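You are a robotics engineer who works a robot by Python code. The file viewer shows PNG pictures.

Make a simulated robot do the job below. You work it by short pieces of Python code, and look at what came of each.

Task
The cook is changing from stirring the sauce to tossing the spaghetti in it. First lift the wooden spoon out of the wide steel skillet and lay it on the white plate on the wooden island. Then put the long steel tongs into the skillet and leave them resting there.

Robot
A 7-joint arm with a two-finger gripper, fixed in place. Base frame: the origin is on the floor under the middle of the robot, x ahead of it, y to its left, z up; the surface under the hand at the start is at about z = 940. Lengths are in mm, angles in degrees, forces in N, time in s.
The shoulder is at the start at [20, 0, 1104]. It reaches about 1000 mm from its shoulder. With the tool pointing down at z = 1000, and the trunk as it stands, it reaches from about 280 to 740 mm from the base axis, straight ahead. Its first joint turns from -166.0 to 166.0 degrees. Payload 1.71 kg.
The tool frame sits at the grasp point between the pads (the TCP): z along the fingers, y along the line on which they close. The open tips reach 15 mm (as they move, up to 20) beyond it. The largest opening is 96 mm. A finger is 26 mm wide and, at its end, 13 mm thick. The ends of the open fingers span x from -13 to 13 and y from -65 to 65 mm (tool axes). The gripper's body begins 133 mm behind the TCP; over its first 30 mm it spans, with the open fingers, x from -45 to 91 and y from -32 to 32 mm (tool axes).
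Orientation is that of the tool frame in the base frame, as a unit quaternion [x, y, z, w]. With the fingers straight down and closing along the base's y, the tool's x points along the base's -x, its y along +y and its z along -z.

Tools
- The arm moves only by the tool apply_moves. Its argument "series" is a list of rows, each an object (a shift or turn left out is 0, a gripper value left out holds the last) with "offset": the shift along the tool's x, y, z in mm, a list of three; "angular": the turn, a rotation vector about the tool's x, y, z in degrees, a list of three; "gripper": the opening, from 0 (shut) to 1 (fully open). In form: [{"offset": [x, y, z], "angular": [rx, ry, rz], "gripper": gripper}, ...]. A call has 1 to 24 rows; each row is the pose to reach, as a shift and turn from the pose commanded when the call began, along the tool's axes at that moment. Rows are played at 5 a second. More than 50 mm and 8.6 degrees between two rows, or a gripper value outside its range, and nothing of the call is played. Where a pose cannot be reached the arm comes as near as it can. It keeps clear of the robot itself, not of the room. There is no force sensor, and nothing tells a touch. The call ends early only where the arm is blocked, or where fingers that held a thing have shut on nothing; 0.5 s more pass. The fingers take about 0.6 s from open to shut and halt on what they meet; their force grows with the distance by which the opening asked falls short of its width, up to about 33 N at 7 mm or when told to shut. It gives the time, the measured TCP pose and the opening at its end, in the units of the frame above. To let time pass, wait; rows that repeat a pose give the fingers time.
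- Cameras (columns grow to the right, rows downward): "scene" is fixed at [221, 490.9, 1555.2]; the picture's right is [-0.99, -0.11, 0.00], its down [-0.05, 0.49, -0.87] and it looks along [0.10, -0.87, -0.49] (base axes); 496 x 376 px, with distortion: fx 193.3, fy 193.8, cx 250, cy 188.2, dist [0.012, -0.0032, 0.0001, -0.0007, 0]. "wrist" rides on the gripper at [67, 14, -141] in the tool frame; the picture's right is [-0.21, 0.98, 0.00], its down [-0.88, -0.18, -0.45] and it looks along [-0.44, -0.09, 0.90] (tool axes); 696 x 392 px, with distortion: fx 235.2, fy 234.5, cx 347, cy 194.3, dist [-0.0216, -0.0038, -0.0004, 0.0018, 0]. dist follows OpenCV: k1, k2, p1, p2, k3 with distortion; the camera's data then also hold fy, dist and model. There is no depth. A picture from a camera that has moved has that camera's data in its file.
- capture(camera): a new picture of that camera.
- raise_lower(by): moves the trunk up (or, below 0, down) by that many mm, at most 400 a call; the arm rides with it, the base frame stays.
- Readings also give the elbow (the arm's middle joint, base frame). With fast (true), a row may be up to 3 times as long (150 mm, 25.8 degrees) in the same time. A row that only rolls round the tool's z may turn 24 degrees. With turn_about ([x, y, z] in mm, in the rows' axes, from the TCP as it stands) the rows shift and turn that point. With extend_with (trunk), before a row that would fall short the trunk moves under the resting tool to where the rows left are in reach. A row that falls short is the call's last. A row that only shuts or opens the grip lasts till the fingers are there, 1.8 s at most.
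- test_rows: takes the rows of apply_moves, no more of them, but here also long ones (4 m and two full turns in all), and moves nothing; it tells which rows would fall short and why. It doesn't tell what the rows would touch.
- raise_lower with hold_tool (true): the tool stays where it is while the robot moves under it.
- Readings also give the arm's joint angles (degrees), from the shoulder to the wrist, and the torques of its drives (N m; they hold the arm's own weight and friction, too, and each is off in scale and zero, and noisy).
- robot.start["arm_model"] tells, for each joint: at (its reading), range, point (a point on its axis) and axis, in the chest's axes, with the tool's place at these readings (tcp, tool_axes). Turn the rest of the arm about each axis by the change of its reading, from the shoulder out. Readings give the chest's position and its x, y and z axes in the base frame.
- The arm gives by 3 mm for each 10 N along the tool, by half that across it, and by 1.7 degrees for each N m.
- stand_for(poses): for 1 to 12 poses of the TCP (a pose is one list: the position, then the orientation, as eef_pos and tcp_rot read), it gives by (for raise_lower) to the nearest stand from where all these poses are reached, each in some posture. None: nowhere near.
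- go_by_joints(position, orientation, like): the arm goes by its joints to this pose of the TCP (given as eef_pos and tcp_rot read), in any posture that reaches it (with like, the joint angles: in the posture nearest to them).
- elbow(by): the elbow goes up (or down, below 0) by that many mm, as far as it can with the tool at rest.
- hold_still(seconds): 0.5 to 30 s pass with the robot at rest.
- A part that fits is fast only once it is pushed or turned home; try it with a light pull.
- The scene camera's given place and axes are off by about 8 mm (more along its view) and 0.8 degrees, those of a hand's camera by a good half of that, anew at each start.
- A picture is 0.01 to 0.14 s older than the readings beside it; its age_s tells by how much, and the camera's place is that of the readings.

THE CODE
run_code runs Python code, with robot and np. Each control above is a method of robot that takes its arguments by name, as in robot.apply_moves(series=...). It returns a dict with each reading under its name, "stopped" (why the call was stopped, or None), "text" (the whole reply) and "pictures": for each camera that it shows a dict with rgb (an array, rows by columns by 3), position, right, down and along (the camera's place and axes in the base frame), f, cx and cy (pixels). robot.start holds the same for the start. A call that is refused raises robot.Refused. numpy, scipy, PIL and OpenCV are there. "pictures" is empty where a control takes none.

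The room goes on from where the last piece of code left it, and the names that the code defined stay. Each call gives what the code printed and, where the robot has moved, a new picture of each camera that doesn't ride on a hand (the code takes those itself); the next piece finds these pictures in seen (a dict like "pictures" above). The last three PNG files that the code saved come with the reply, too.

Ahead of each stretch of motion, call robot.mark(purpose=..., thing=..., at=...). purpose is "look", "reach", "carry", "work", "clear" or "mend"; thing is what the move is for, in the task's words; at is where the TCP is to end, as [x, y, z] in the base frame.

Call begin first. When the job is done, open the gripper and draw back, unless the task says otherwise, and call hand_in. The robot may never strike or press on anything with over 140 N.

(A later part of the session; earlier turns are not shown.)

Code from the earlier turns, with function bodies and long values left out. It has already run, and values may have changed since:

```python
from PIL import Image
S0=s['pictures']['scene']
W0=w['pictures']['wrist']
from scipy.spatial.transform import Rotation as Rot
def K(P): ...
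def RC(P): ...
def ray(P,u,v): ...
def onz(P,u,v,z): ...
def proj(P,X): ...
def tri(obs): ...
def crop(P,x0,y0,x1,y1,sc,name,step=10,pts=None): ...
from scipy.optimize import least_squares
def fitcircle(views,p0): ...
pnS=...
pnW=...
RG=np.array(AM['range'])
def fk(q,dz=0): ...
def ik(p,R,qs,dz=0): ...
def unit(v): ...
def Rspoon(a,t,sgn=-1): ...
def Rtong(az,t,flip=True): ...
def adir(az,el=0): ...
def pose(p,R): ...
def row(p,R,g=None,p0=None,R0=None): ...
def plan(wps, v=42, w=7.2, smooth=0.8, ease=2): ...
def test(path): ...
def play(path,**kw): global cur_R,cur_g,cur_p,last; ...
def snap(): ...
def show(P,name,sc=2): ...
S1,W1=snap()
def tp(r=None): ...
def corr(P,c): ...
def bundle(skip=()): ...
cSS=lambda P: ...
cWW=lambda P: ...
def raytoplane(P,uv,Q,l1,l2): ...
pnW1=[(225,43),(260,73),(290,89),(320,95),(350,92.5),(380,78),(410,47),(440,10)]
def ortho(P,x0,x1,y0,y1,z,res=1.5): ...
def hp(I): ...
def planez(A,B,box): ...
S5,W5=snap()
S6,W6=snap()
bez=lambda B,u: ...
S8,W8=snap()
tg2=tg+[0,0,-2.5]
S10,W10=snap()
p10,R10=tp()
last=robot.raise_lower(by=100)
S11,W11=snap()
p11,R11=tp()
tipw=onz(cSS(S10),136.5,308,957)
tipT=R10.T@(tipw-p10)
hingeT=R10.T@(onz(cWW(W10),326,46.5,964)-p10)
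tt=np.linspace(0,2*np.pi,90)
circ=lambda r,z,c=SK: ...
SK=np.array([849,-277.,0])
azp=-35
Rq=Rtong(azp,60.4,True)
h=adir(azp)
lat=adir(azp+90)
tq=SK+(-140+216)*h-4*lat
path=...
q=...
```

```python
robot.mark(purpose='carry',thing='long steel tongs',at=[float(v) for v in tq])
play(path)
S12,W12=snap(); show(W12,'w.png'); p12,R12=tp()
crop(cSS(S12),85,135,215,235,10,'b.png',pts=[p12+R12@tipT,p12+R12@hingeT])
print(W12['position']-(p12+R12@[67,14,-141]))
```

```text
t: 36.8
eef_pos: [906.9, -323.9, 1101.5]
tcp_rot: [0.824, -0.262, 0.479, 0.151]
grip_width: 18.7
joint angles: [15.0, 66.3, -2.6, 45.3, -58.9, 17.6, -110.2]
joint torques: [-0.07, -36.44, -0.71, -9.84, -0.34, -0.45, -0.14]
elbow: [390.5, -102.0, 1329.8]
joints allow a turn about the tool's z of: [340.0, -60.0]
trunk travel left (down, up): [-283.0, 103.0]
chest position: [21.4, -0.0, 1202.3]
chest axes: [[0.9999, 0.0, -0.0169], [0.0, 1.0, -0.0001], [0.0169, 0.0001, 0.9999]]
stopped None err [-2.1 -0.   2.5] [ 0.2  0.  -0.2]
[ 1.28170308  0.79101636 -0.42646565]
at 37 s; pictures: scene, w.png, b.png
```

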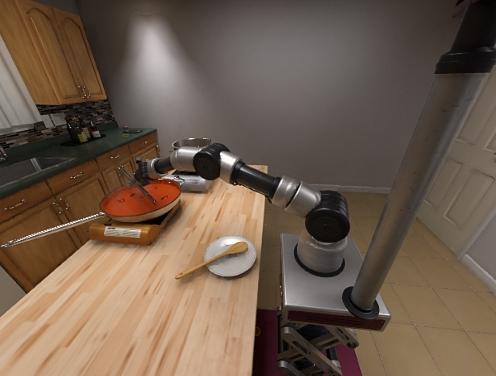

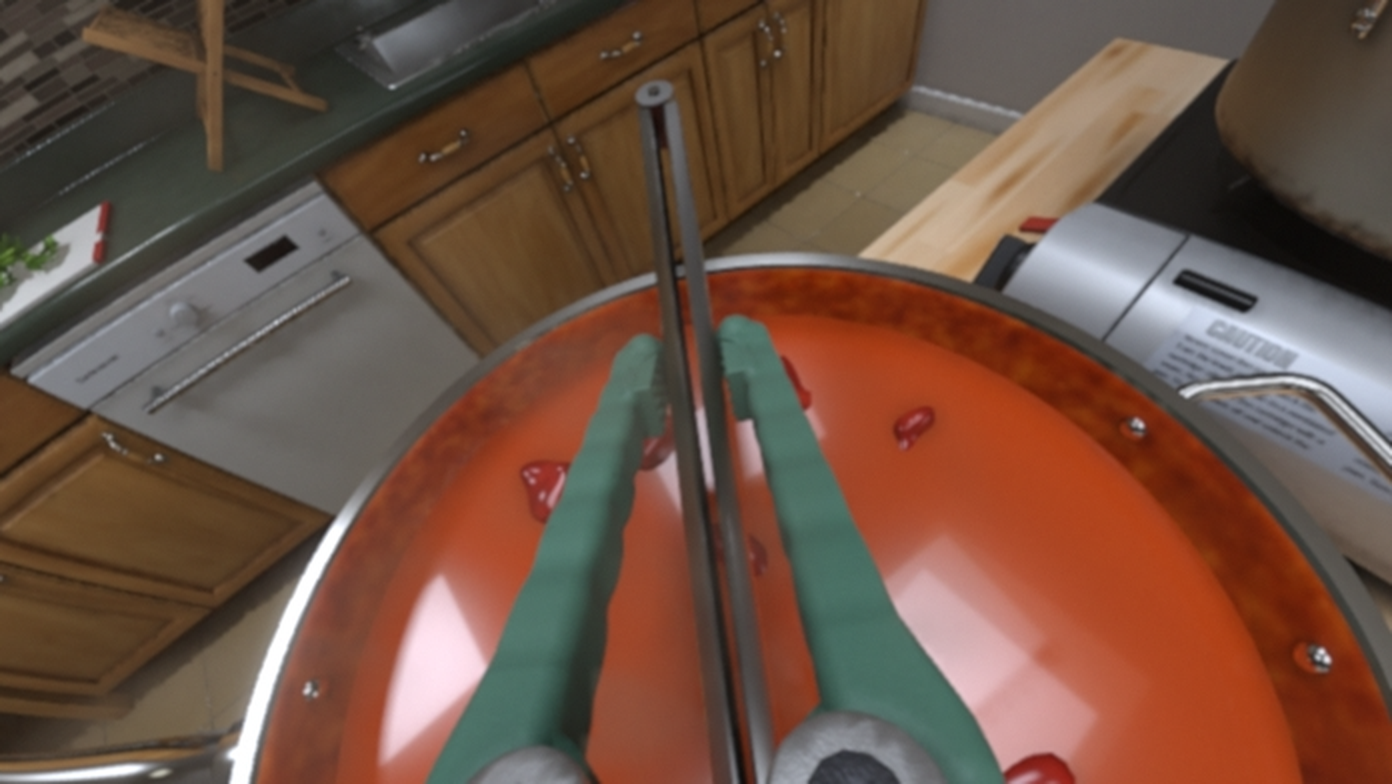

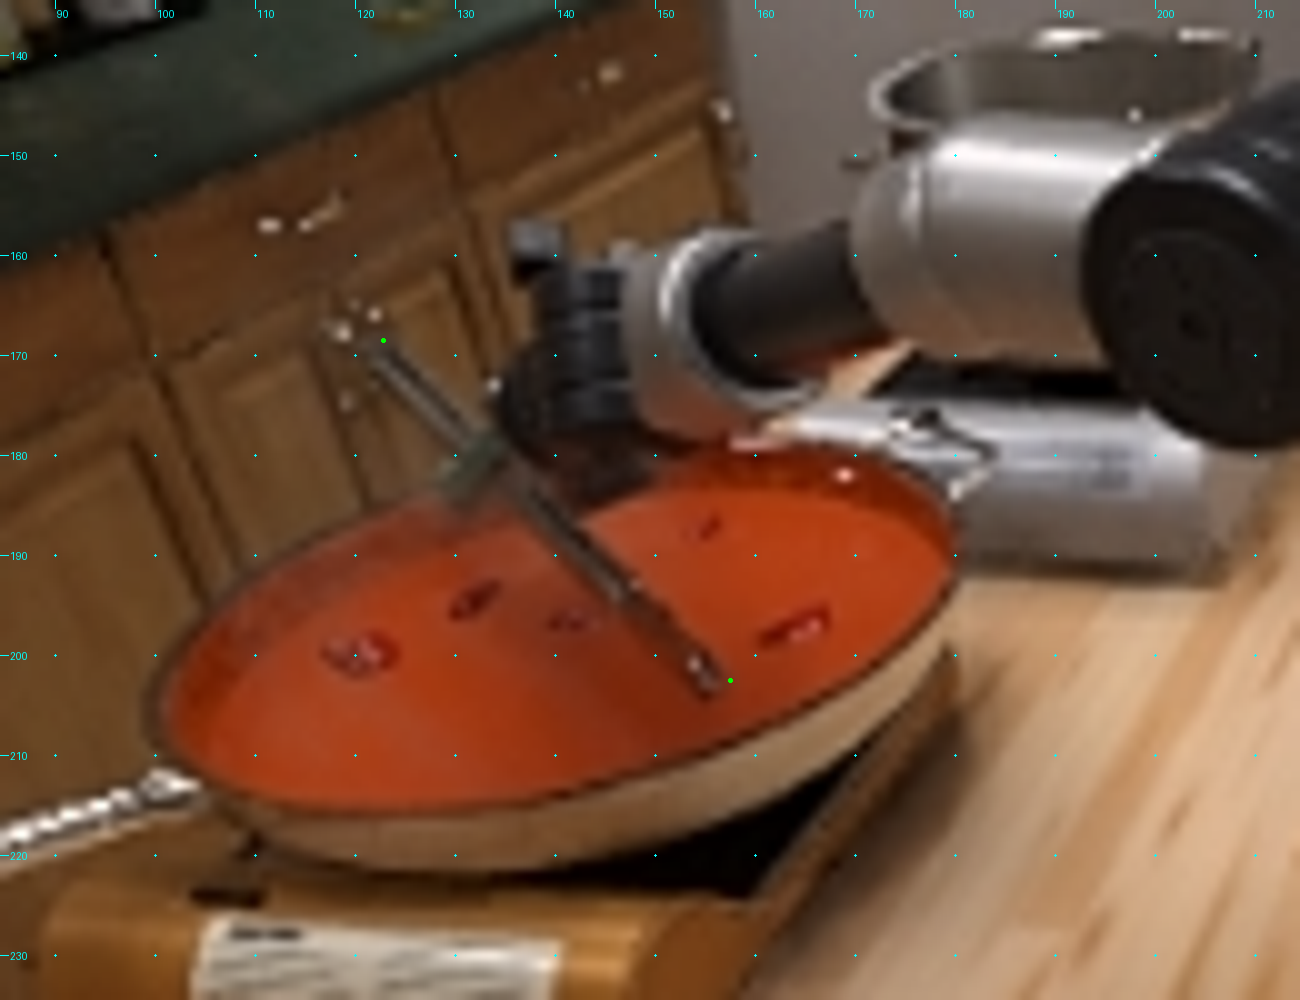

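```python
pnW12=[(121,385),(138,325),(168,268),(220,202),(280,159),(320,141),(390,130),(440,135),(500,152),(560,182),(620,232),(660,281),(690,335)]
pnW6=[(143,167),(158,192),(178,223),(200,258)]
print(fitcircle([(cSS(S0),pnS),(cWW(W0),pnW),(cWW(W1),pnW1),(cWW(W12),pnW12)],[847,-277,1056,180]))
print(tri([(cWW(W12),457,212),(cWW(W0),347.5,282)]),tri([(cWW(W12),457,212),(cSS(S0),154.7,187.3)]))
crop(cWW(W12),100,100,696,392,2,'a.png',step=50,pts=np.r_[circ(181,1057,SK),circ(168,1023,SK)])
for uv in [(172,370),(205,250),(400,158),(500,188),(600,280),(645,375)]:
    X=onz(cWW(W12),*uv,1023); print(X.round(),np.linalg.norm(X[:2]-SK[:2]).round())
```

```text
(array([ 846.8, -276.4, 1056.9,  179.9]), array([-0.8,  0. ,  0.6,  0.6, -0.3, -0.8, -1. , -1.3, -0.1, -0.1,  0. ,
        0.3,  0.2, -0.5, -0.9, -0.5,  0.2,  0.8,  1.7,  1.6,  0.9,  1. ,
        1. ,  0.6,  0.5,  0.5,  0.5,  0.7, -0.4,  0.1,  0.2, -0.4,  0.6,
        0.7, -2.3, -0.3,  1.3,  1.5, -0.7, -0.6, -1.1,  0.1, -0.2, -1.1,
       -0.4,  1.3,  0.7, -0.2, -1.1]))
(array([ 860.4, -397.8, 1028.3]), [0.2, 0.2]) (array([ 860.8, -397.2, 1029. ]), [0.7, 0.7])
[ 932. -129. 1023.] 170.0
[1015. -193. 1023.] 186.0
[ 945. -417. 1023.] 170.0
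[ 849. -449. 1023.] 172.0
[ 755. -423. 1023.] 173.0
[ 711. -383. 1023.] 174.0
at 37 s; pictures: a.png
```

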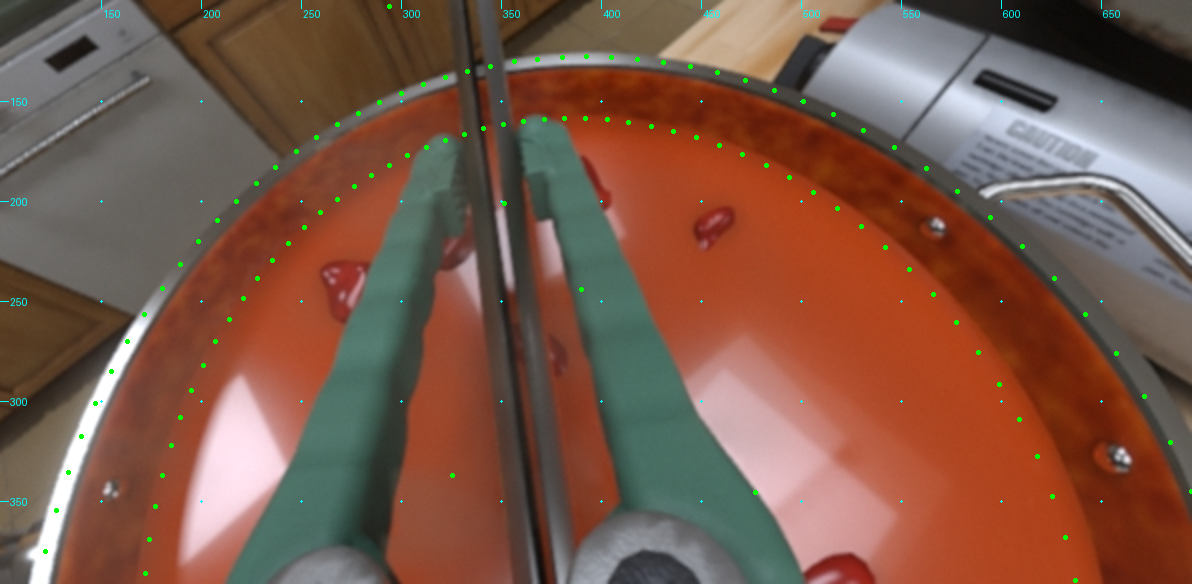

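```python
tq2=tq+2*lat; tq2[2]=1058.5
path=plan([(tq2,Rq,0)],v=10)
t=test(path); print(len(path),t); assert 'every row' in t
robot.mark(purpose='carry',thing='long steel tongs',at=[float(v) for v in tq2])
play(path)
S13,W13=snap(); show(W13,'w.png'); p13,R13=tp()
crop(cSS(S13),85,135,215,235,10,'b.png',pts=[p13+R13@tipT,p13+R13@hingeT])
print(W13['position']-(p13+R13@[67,14,-141]))
```

```text
7 every row is in reach
t: 38.5
eef_pos: [911.0, -323.7, 1061.7]
tcp_rot: [0.824, -0.262, 0.479, 0.151]
grip_width: 18.7
joint angles: [13.5, 70.1, -6.9, 44.2, -60.3, 15.1, -104.7]
joint torques: [0.55, -36.16, -1.52, -9.42, -0.34, -0.42, -0.05]
elbow: [397.3, -93.4, 1304.8]
joints allow a turn about the tool's z of: [340.0, -60.0]
trunk travel left (down, up): [-283.0, 103.0]
chest position: [21.4, -0.2, 1202.3]
chest axes: [[0.9999, 0.0, -0.0169], [0.0, 1.0, 0.0001], [0.0169, -0.0001, 0.9999]]
stopped None err [ 0.9 -1.5  3.2] [ 0.2  0.  -0.2]
[ 0.28170308 -0.00898364  0.47353435]
at 39 s; pictures: scene, w.png, b.png
```

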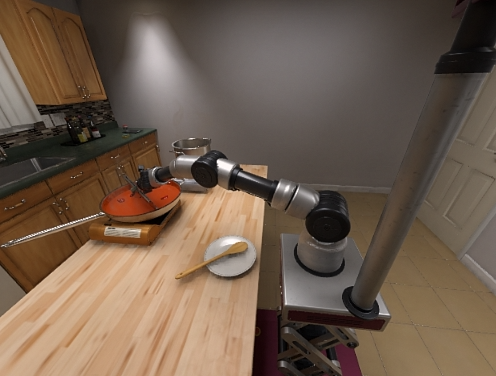

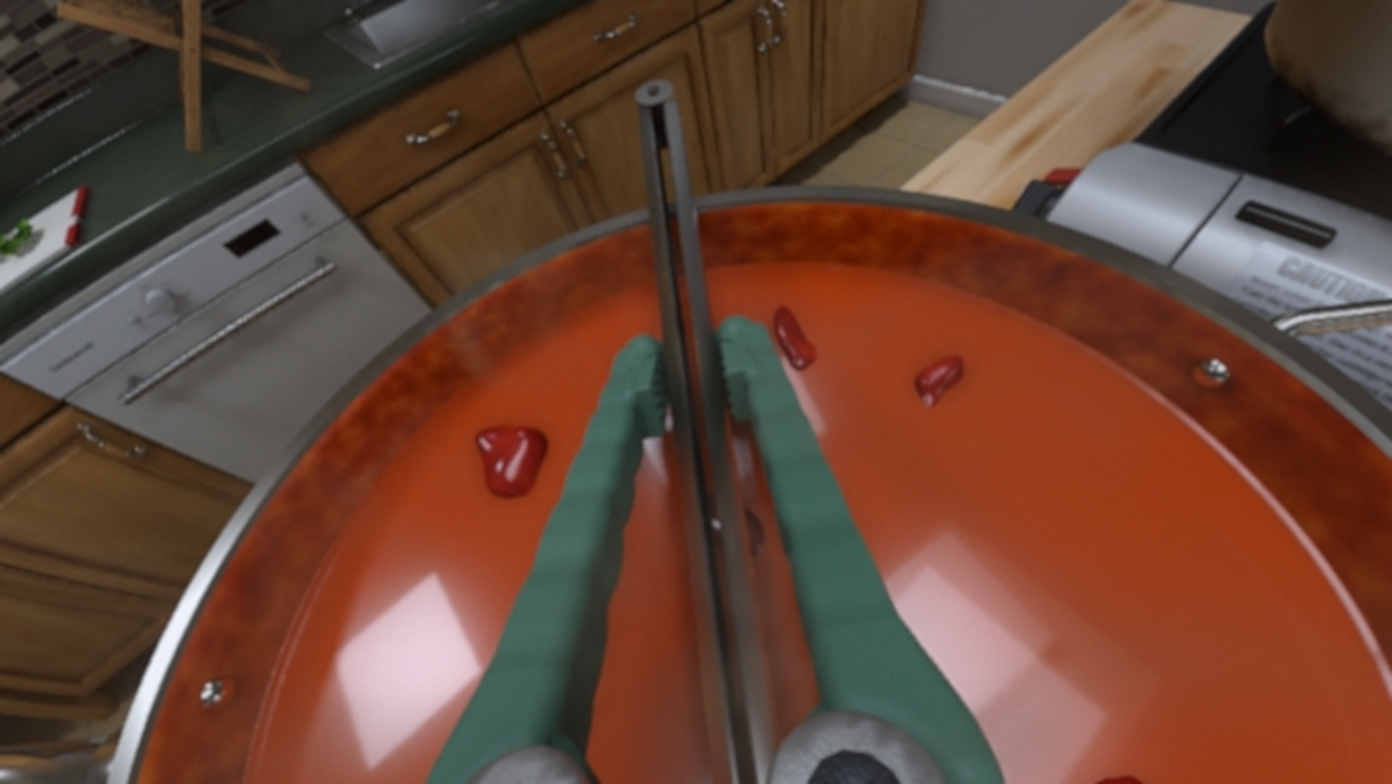

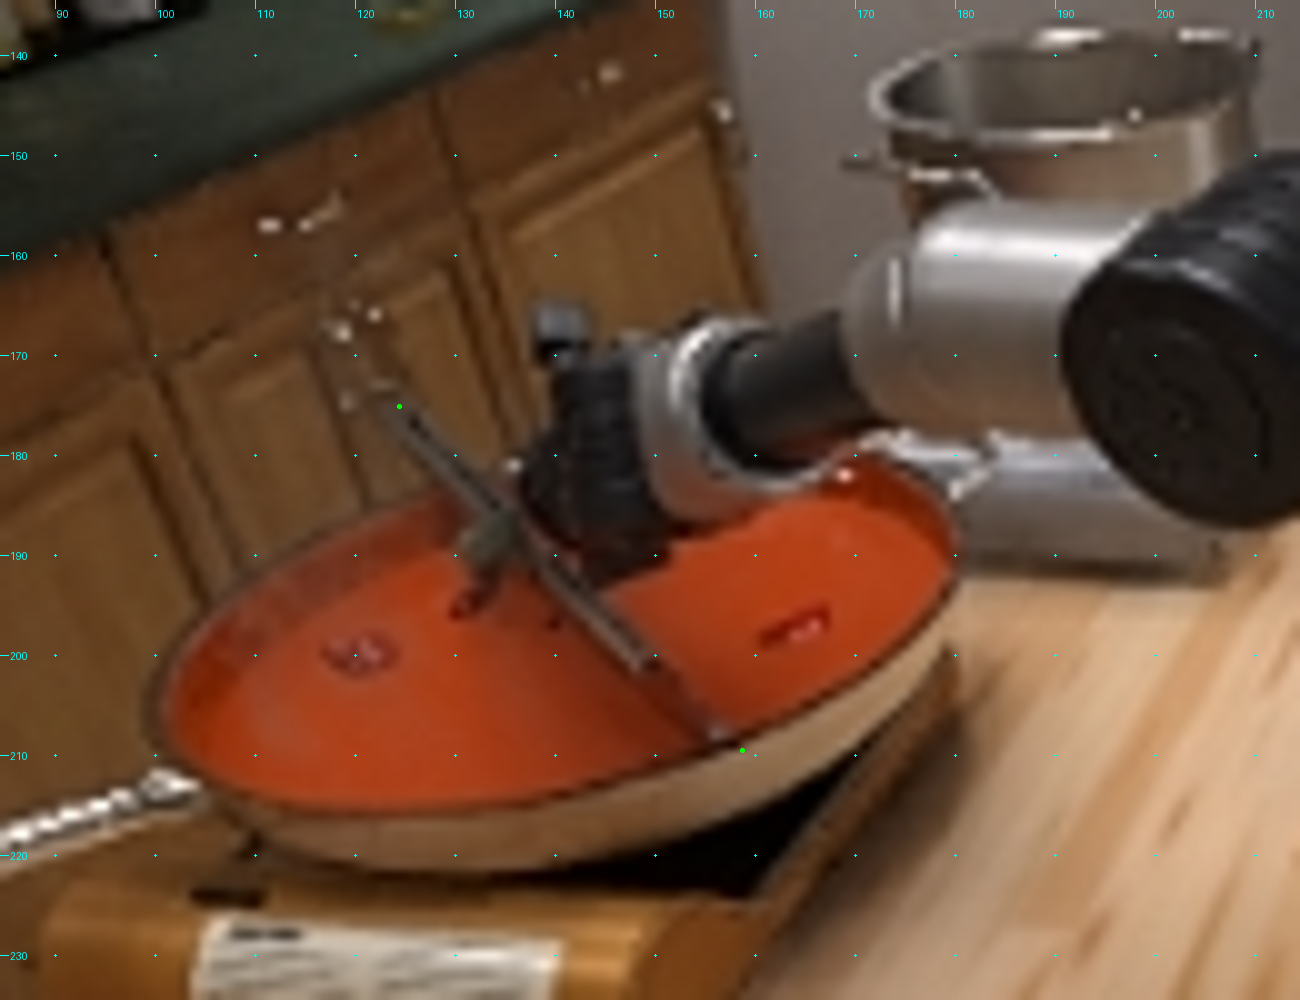

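```python
tq3=tq2+[0,0,-3]
robot.mark(purpose='clear',thing='long steel tongs',at=[float(v) for v in tq3])
play([(tq3,Rq,x) for x in (0.0,0.3,0.45,0.6,0.75,0.88,1.0)])
S14,W14=snap(); show(W14,'w.png'); p14,R14=tp()
crop(cSS(S14),85,135,215,235,10,'b.png')
```

```text
t: 41.3
eef_pos: [910.8, -323.7, 1058.5]
tcp_rot: [0.826, -0.261, 0.476, 0.152]
grip_width: 96.0
joint angles: [13.6, 70.5, -6.5, 43.7, -60.1, 15.5, -105.3]
joint torques: [0.11, -33.67, -1.34, -8.31, -0.24, -0.15, -0.11]
elbow: [400.3, -99.5, 1300.6]
joints allow a turn about the tool's z of: [340.0, -60.0]
trunk travel left (down, up): [-283.0, 103.0]
chest position: [21.4, -0.0, 1202.3]
chest axes: [[0.9999, 0.0, -0.0169], [0.0, 1.0, -0.0001], [0.0169, 0.0001, 0.9999]]
stopped None err [ 0.7 -1.5  3. ] [ 0.1  0.5 -0.2]
at 41 s; pictures: scene, w.png, b.png
```

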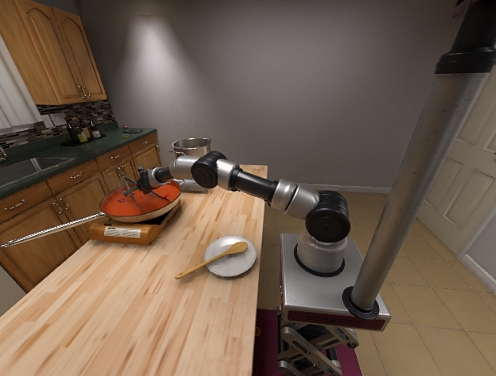

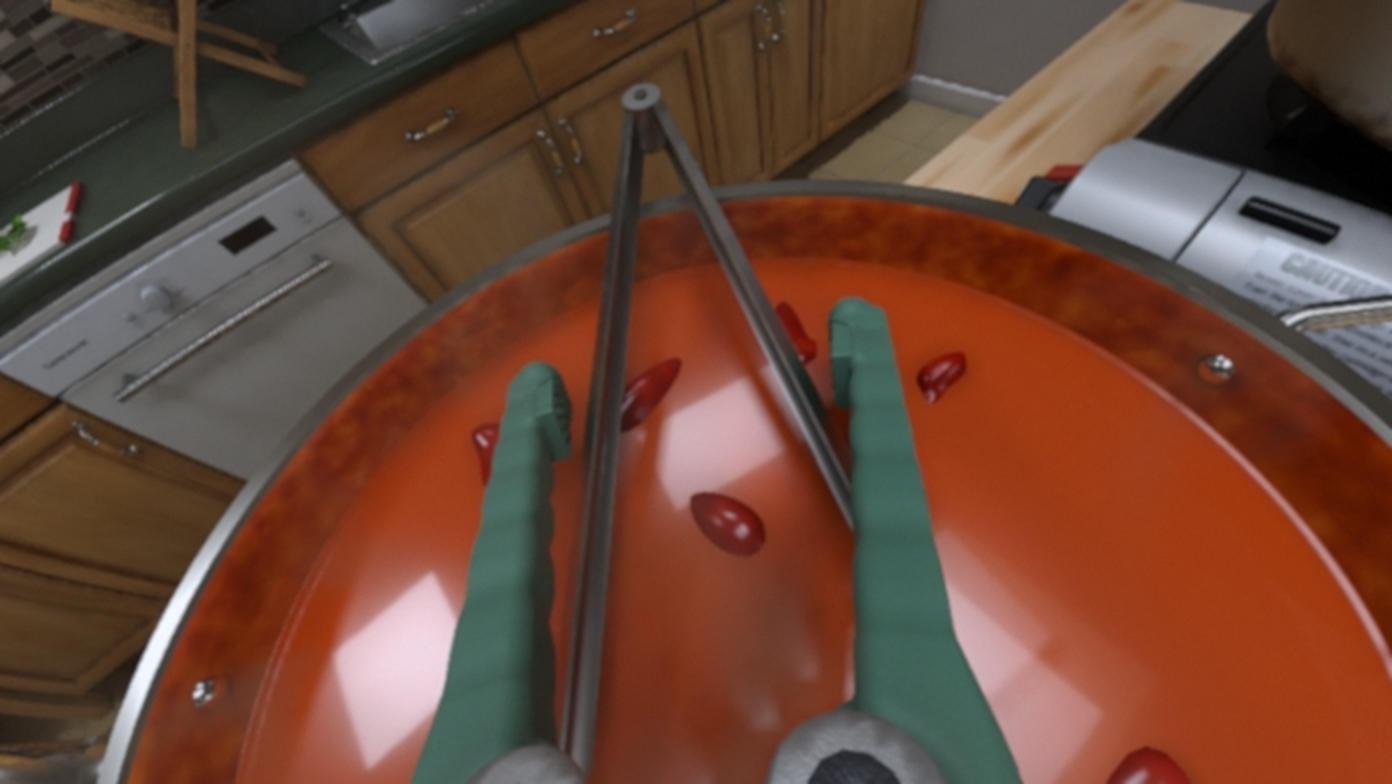

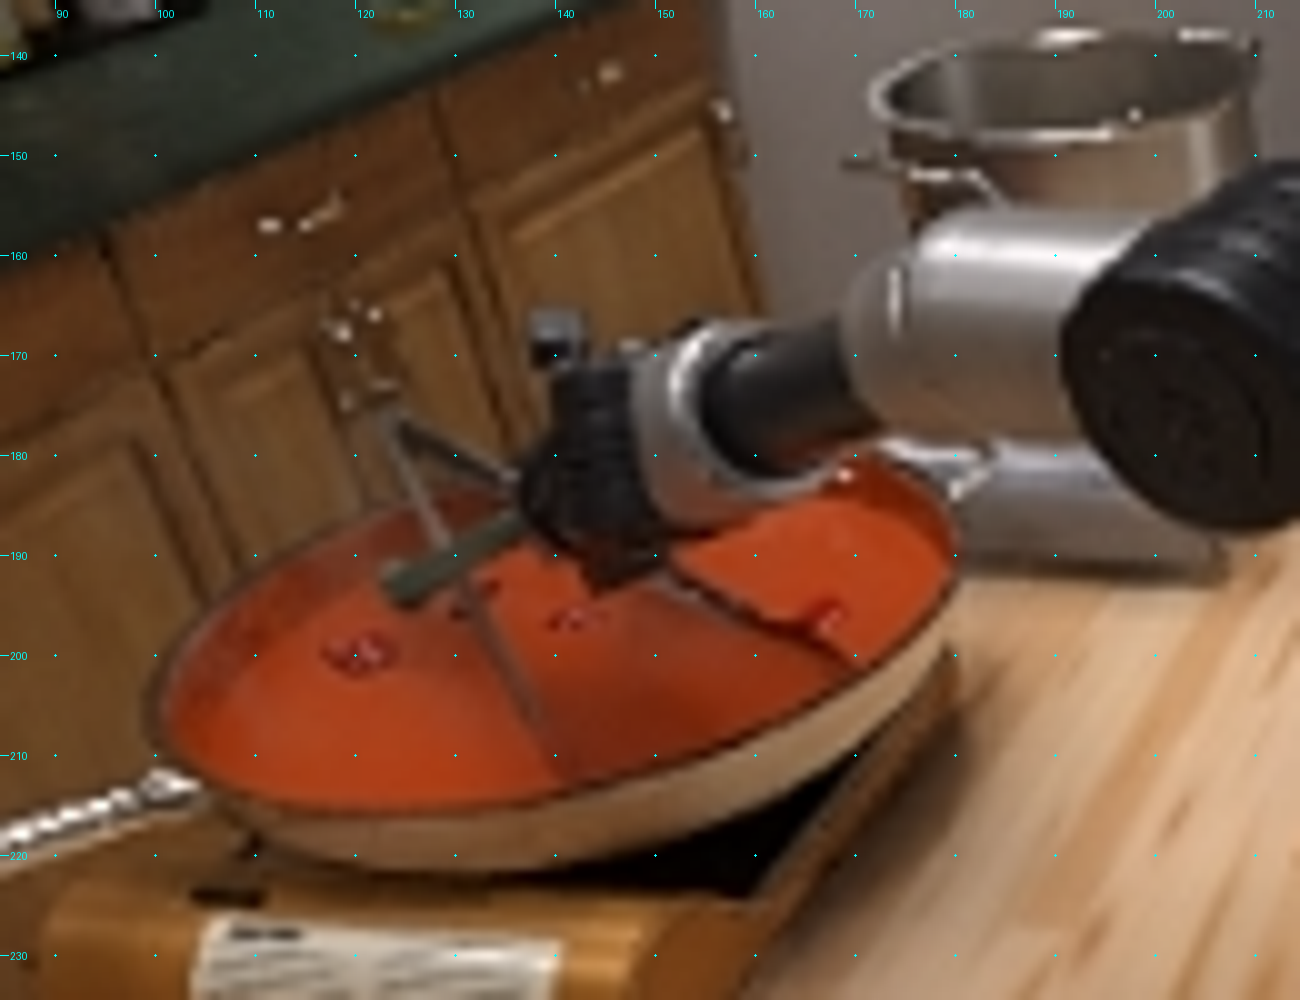

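```python
pe=np.array([750,-265,1260.])
path=plan([(tq3+[0,0,65],Rq,1),(pe,Rtong(-38,38,True),1)],v=30,w=5,smooth=0.7)
t=test(path); print(len(path),t,[(x[0]-tq3).round() for x in path[:4]]); assert 'every row' in t
robot.mark(purpose='clear',thing='long steel tongs',at=[float(v) for v in pe])
play(path)
S15,W15=snap(); show(W15,'w.png')
crop(cSS(S15),0,125,280,300,5,'b.png',step=50)
Image.fromarray(np.clip(np.abs(S15['rgb'].astype(int)-S0['rgb'])*3,0,255).astype(np.uint8)[110:350,:300]).resize((1200,960)).save('c.png')
```

```text
12 every row is in reach [array([-0.,  0.,  9.]), array([-0.,  0., 28.]), array([-4.,  1., 55.]), array([-16.,   6.,  77.])]
t: 44.2
eef_pos: [749.5, -266.8, 1262.3]
tcp_rot: [0.894, -0.306, 0.311, 0.105]
grip_width: 96.0
joint angles: [28.0, 36.8, 21.5, 66.7, -38.1, 46.2, -137.6]
joint torques: [-0.33, -26.17, 2.29, -8.53, -0.36, -0.62, 0.03]
elbow: [265.0, -112.0, 1503.2]
joints allow a turn about the tool's z of: [350.0, -40.0]
trunk travel left (down, up): [-283.0, 103.0]
chest position: [21.2, -0.1, 1202.3]
chest axes: [[0.9999, 0.0, -0.0167], [0.0, 1.0, 0.0], [0.0167, 0.0, 0.9999]]
stopped None err [-0.5 -1.8  2.3] [-0.1 -0.3  0.3]
at 44 s; pictures: scene, w.png, b.png, c.png
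```

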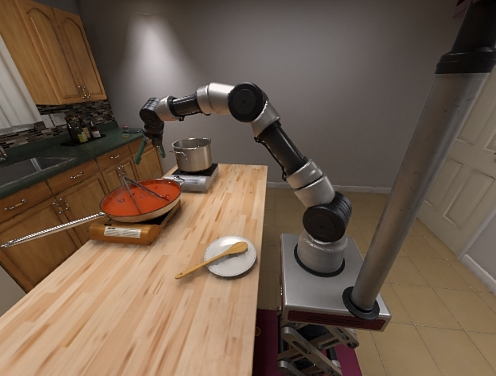

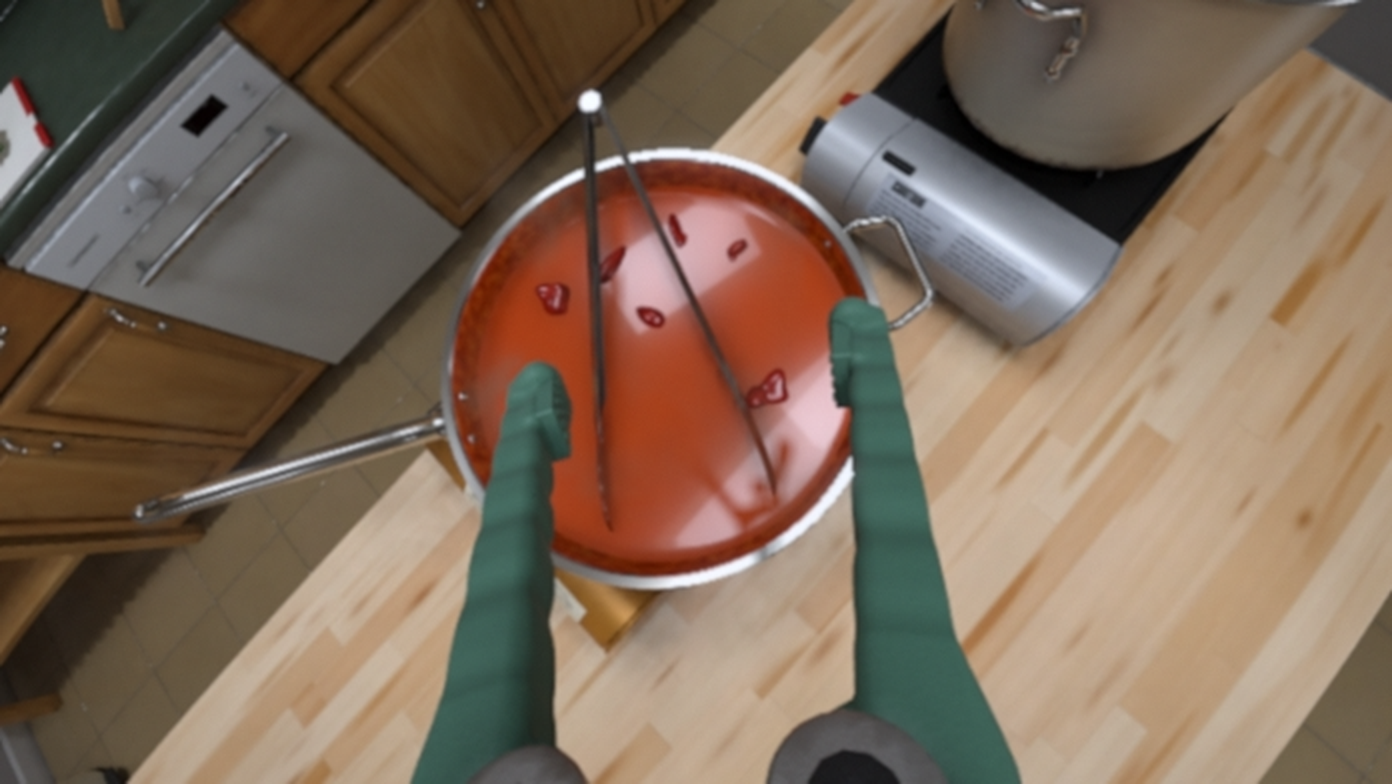

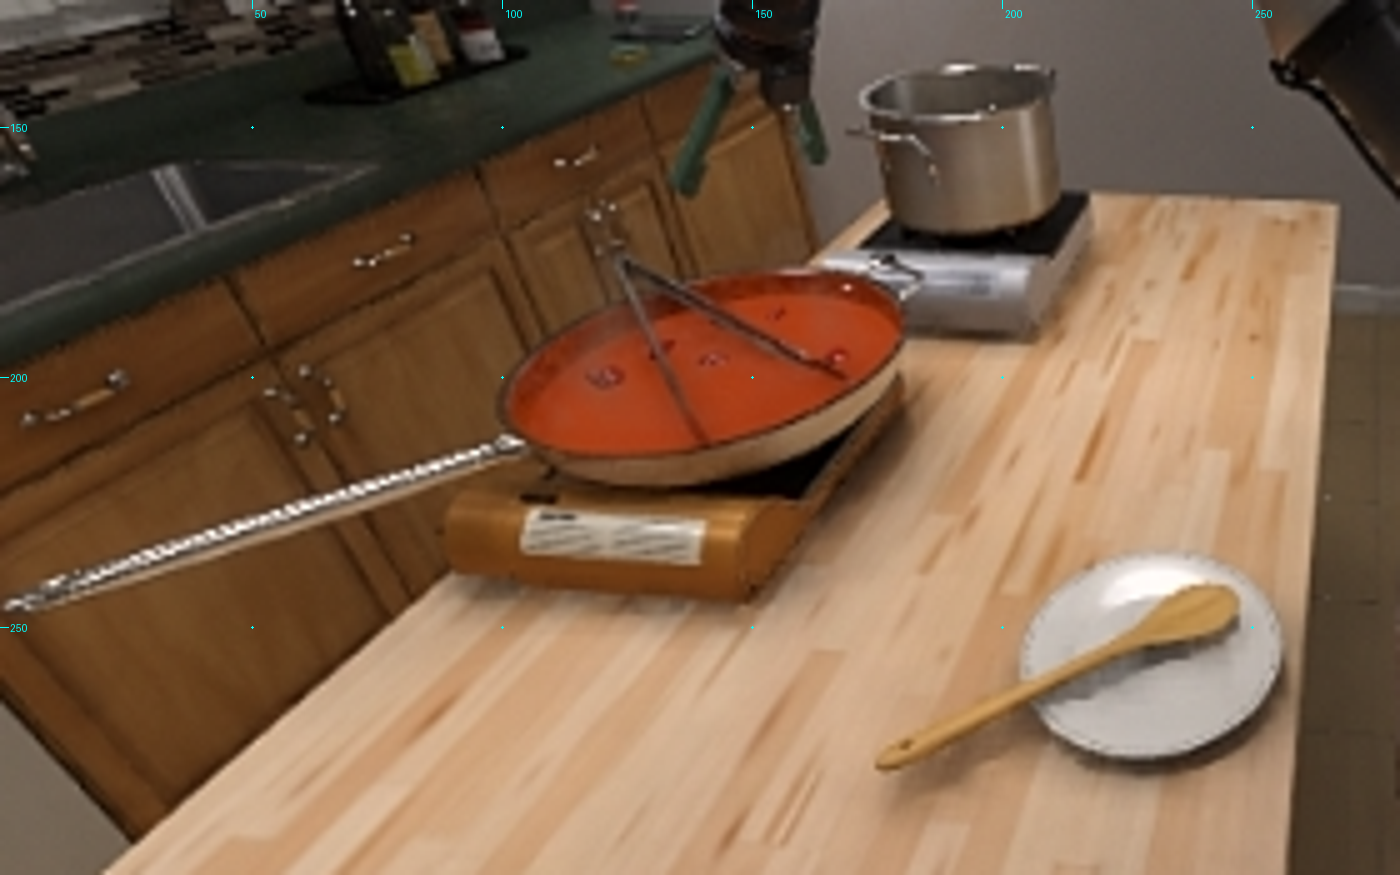

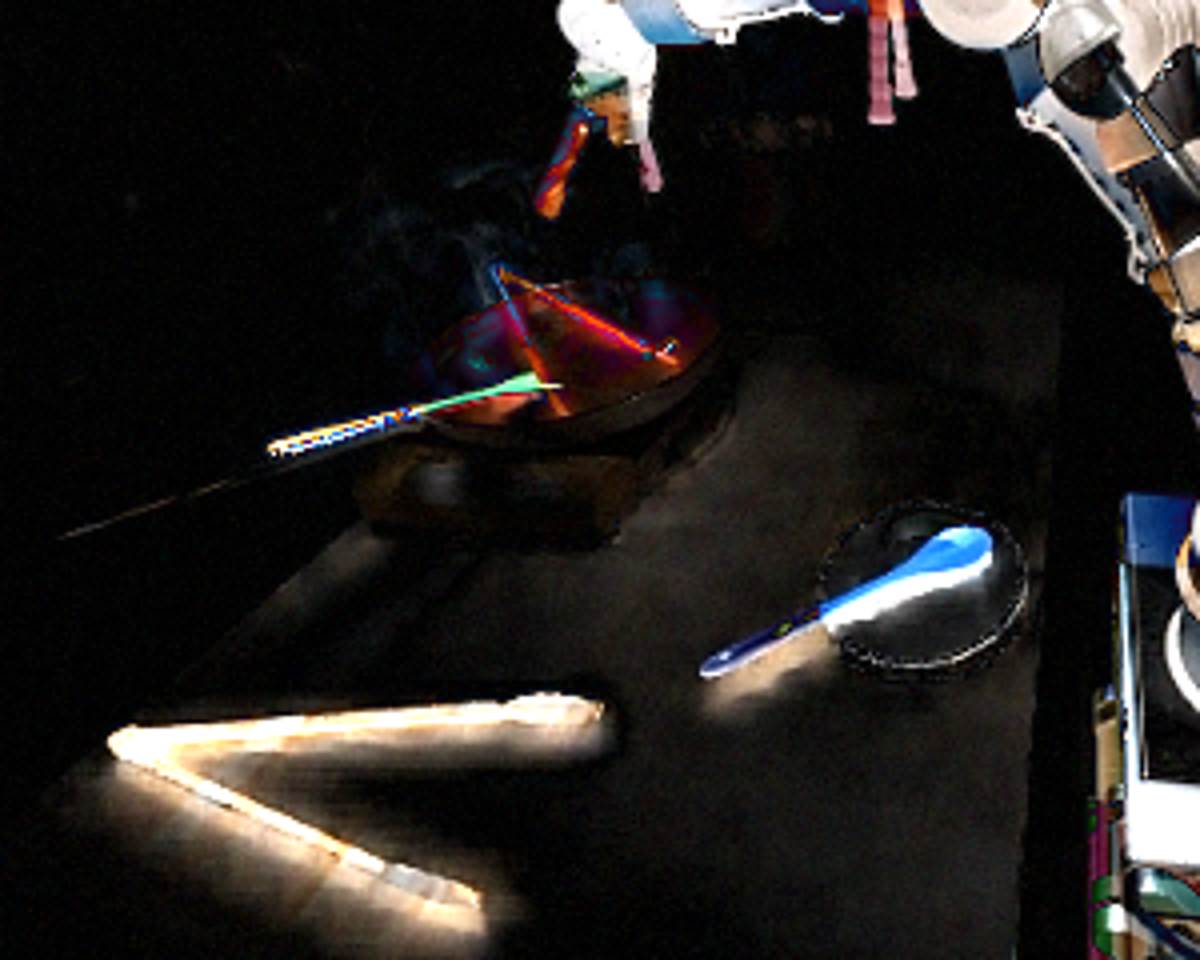

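```python
print(tri([(cWW(W14),320.5,48.5),(cWW(W15),294.5,50.5)]), onz(cWW(W14),320.5,48.5,1090),onz(cWW(W15),294.5,50.5,1090))
S16,W16=snap()
Image.fromarray(np.vstack([np.hstack([P['rgb'][160:225,90:190] for P in (S14,S16)]),np.hstack([P['rgb'][225:290,165:265] for P in (S8,S16)])])).resize((1400,910),Image.BICUBIC).save('a.png')
```

```text
(array([1021.5, -395.5, 1090.9]), [0.7, 0.7]) [1022.7303662  -396.94349938 1090.        ] [1022.92213549 -395.39336846 1090.        ]
at 44 s; pictures: a.png
```

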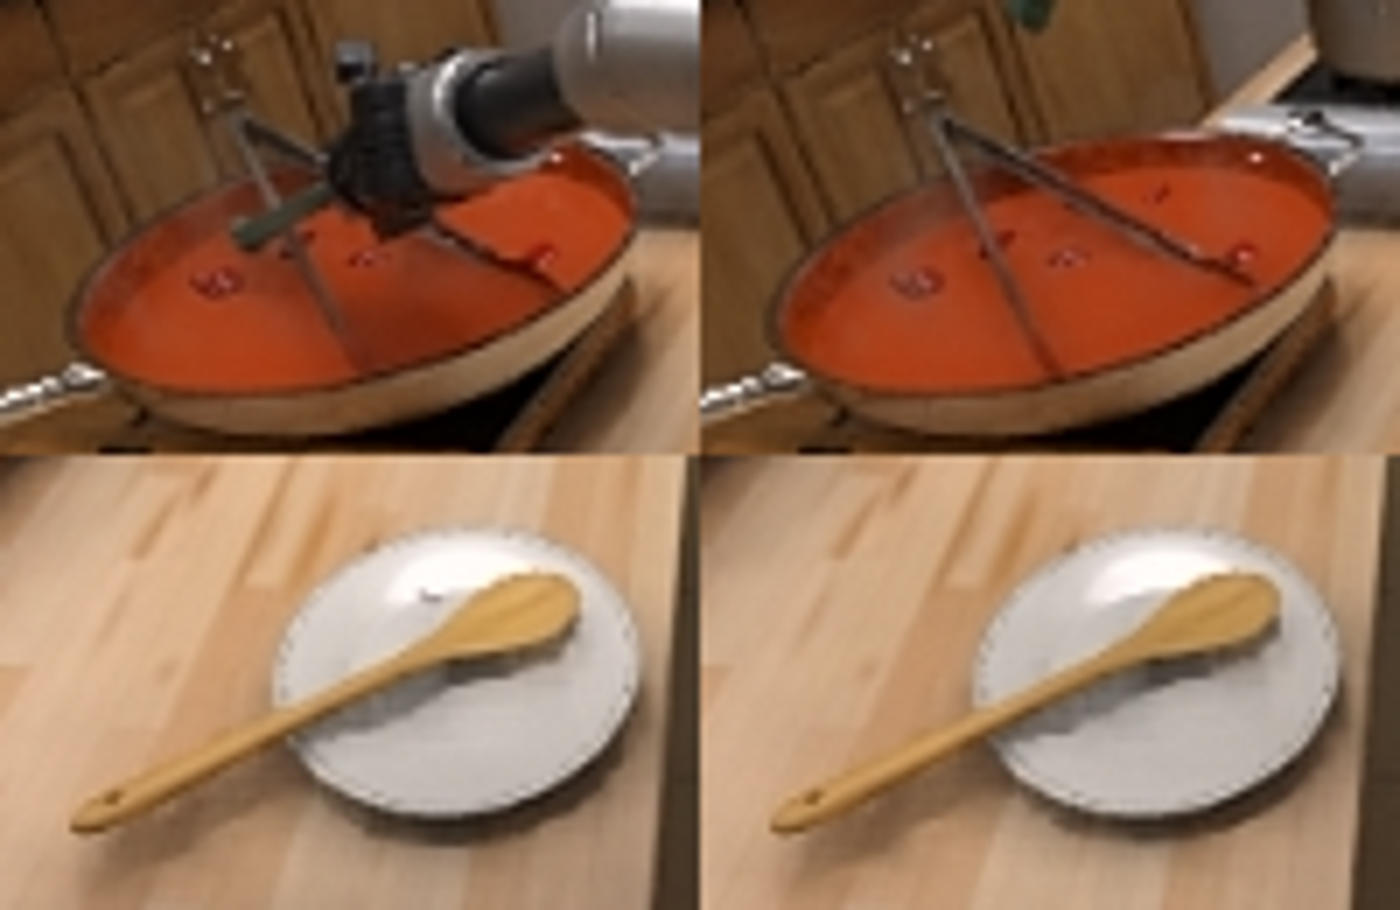

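Request:
hand_in()

```text
Handed in.
```

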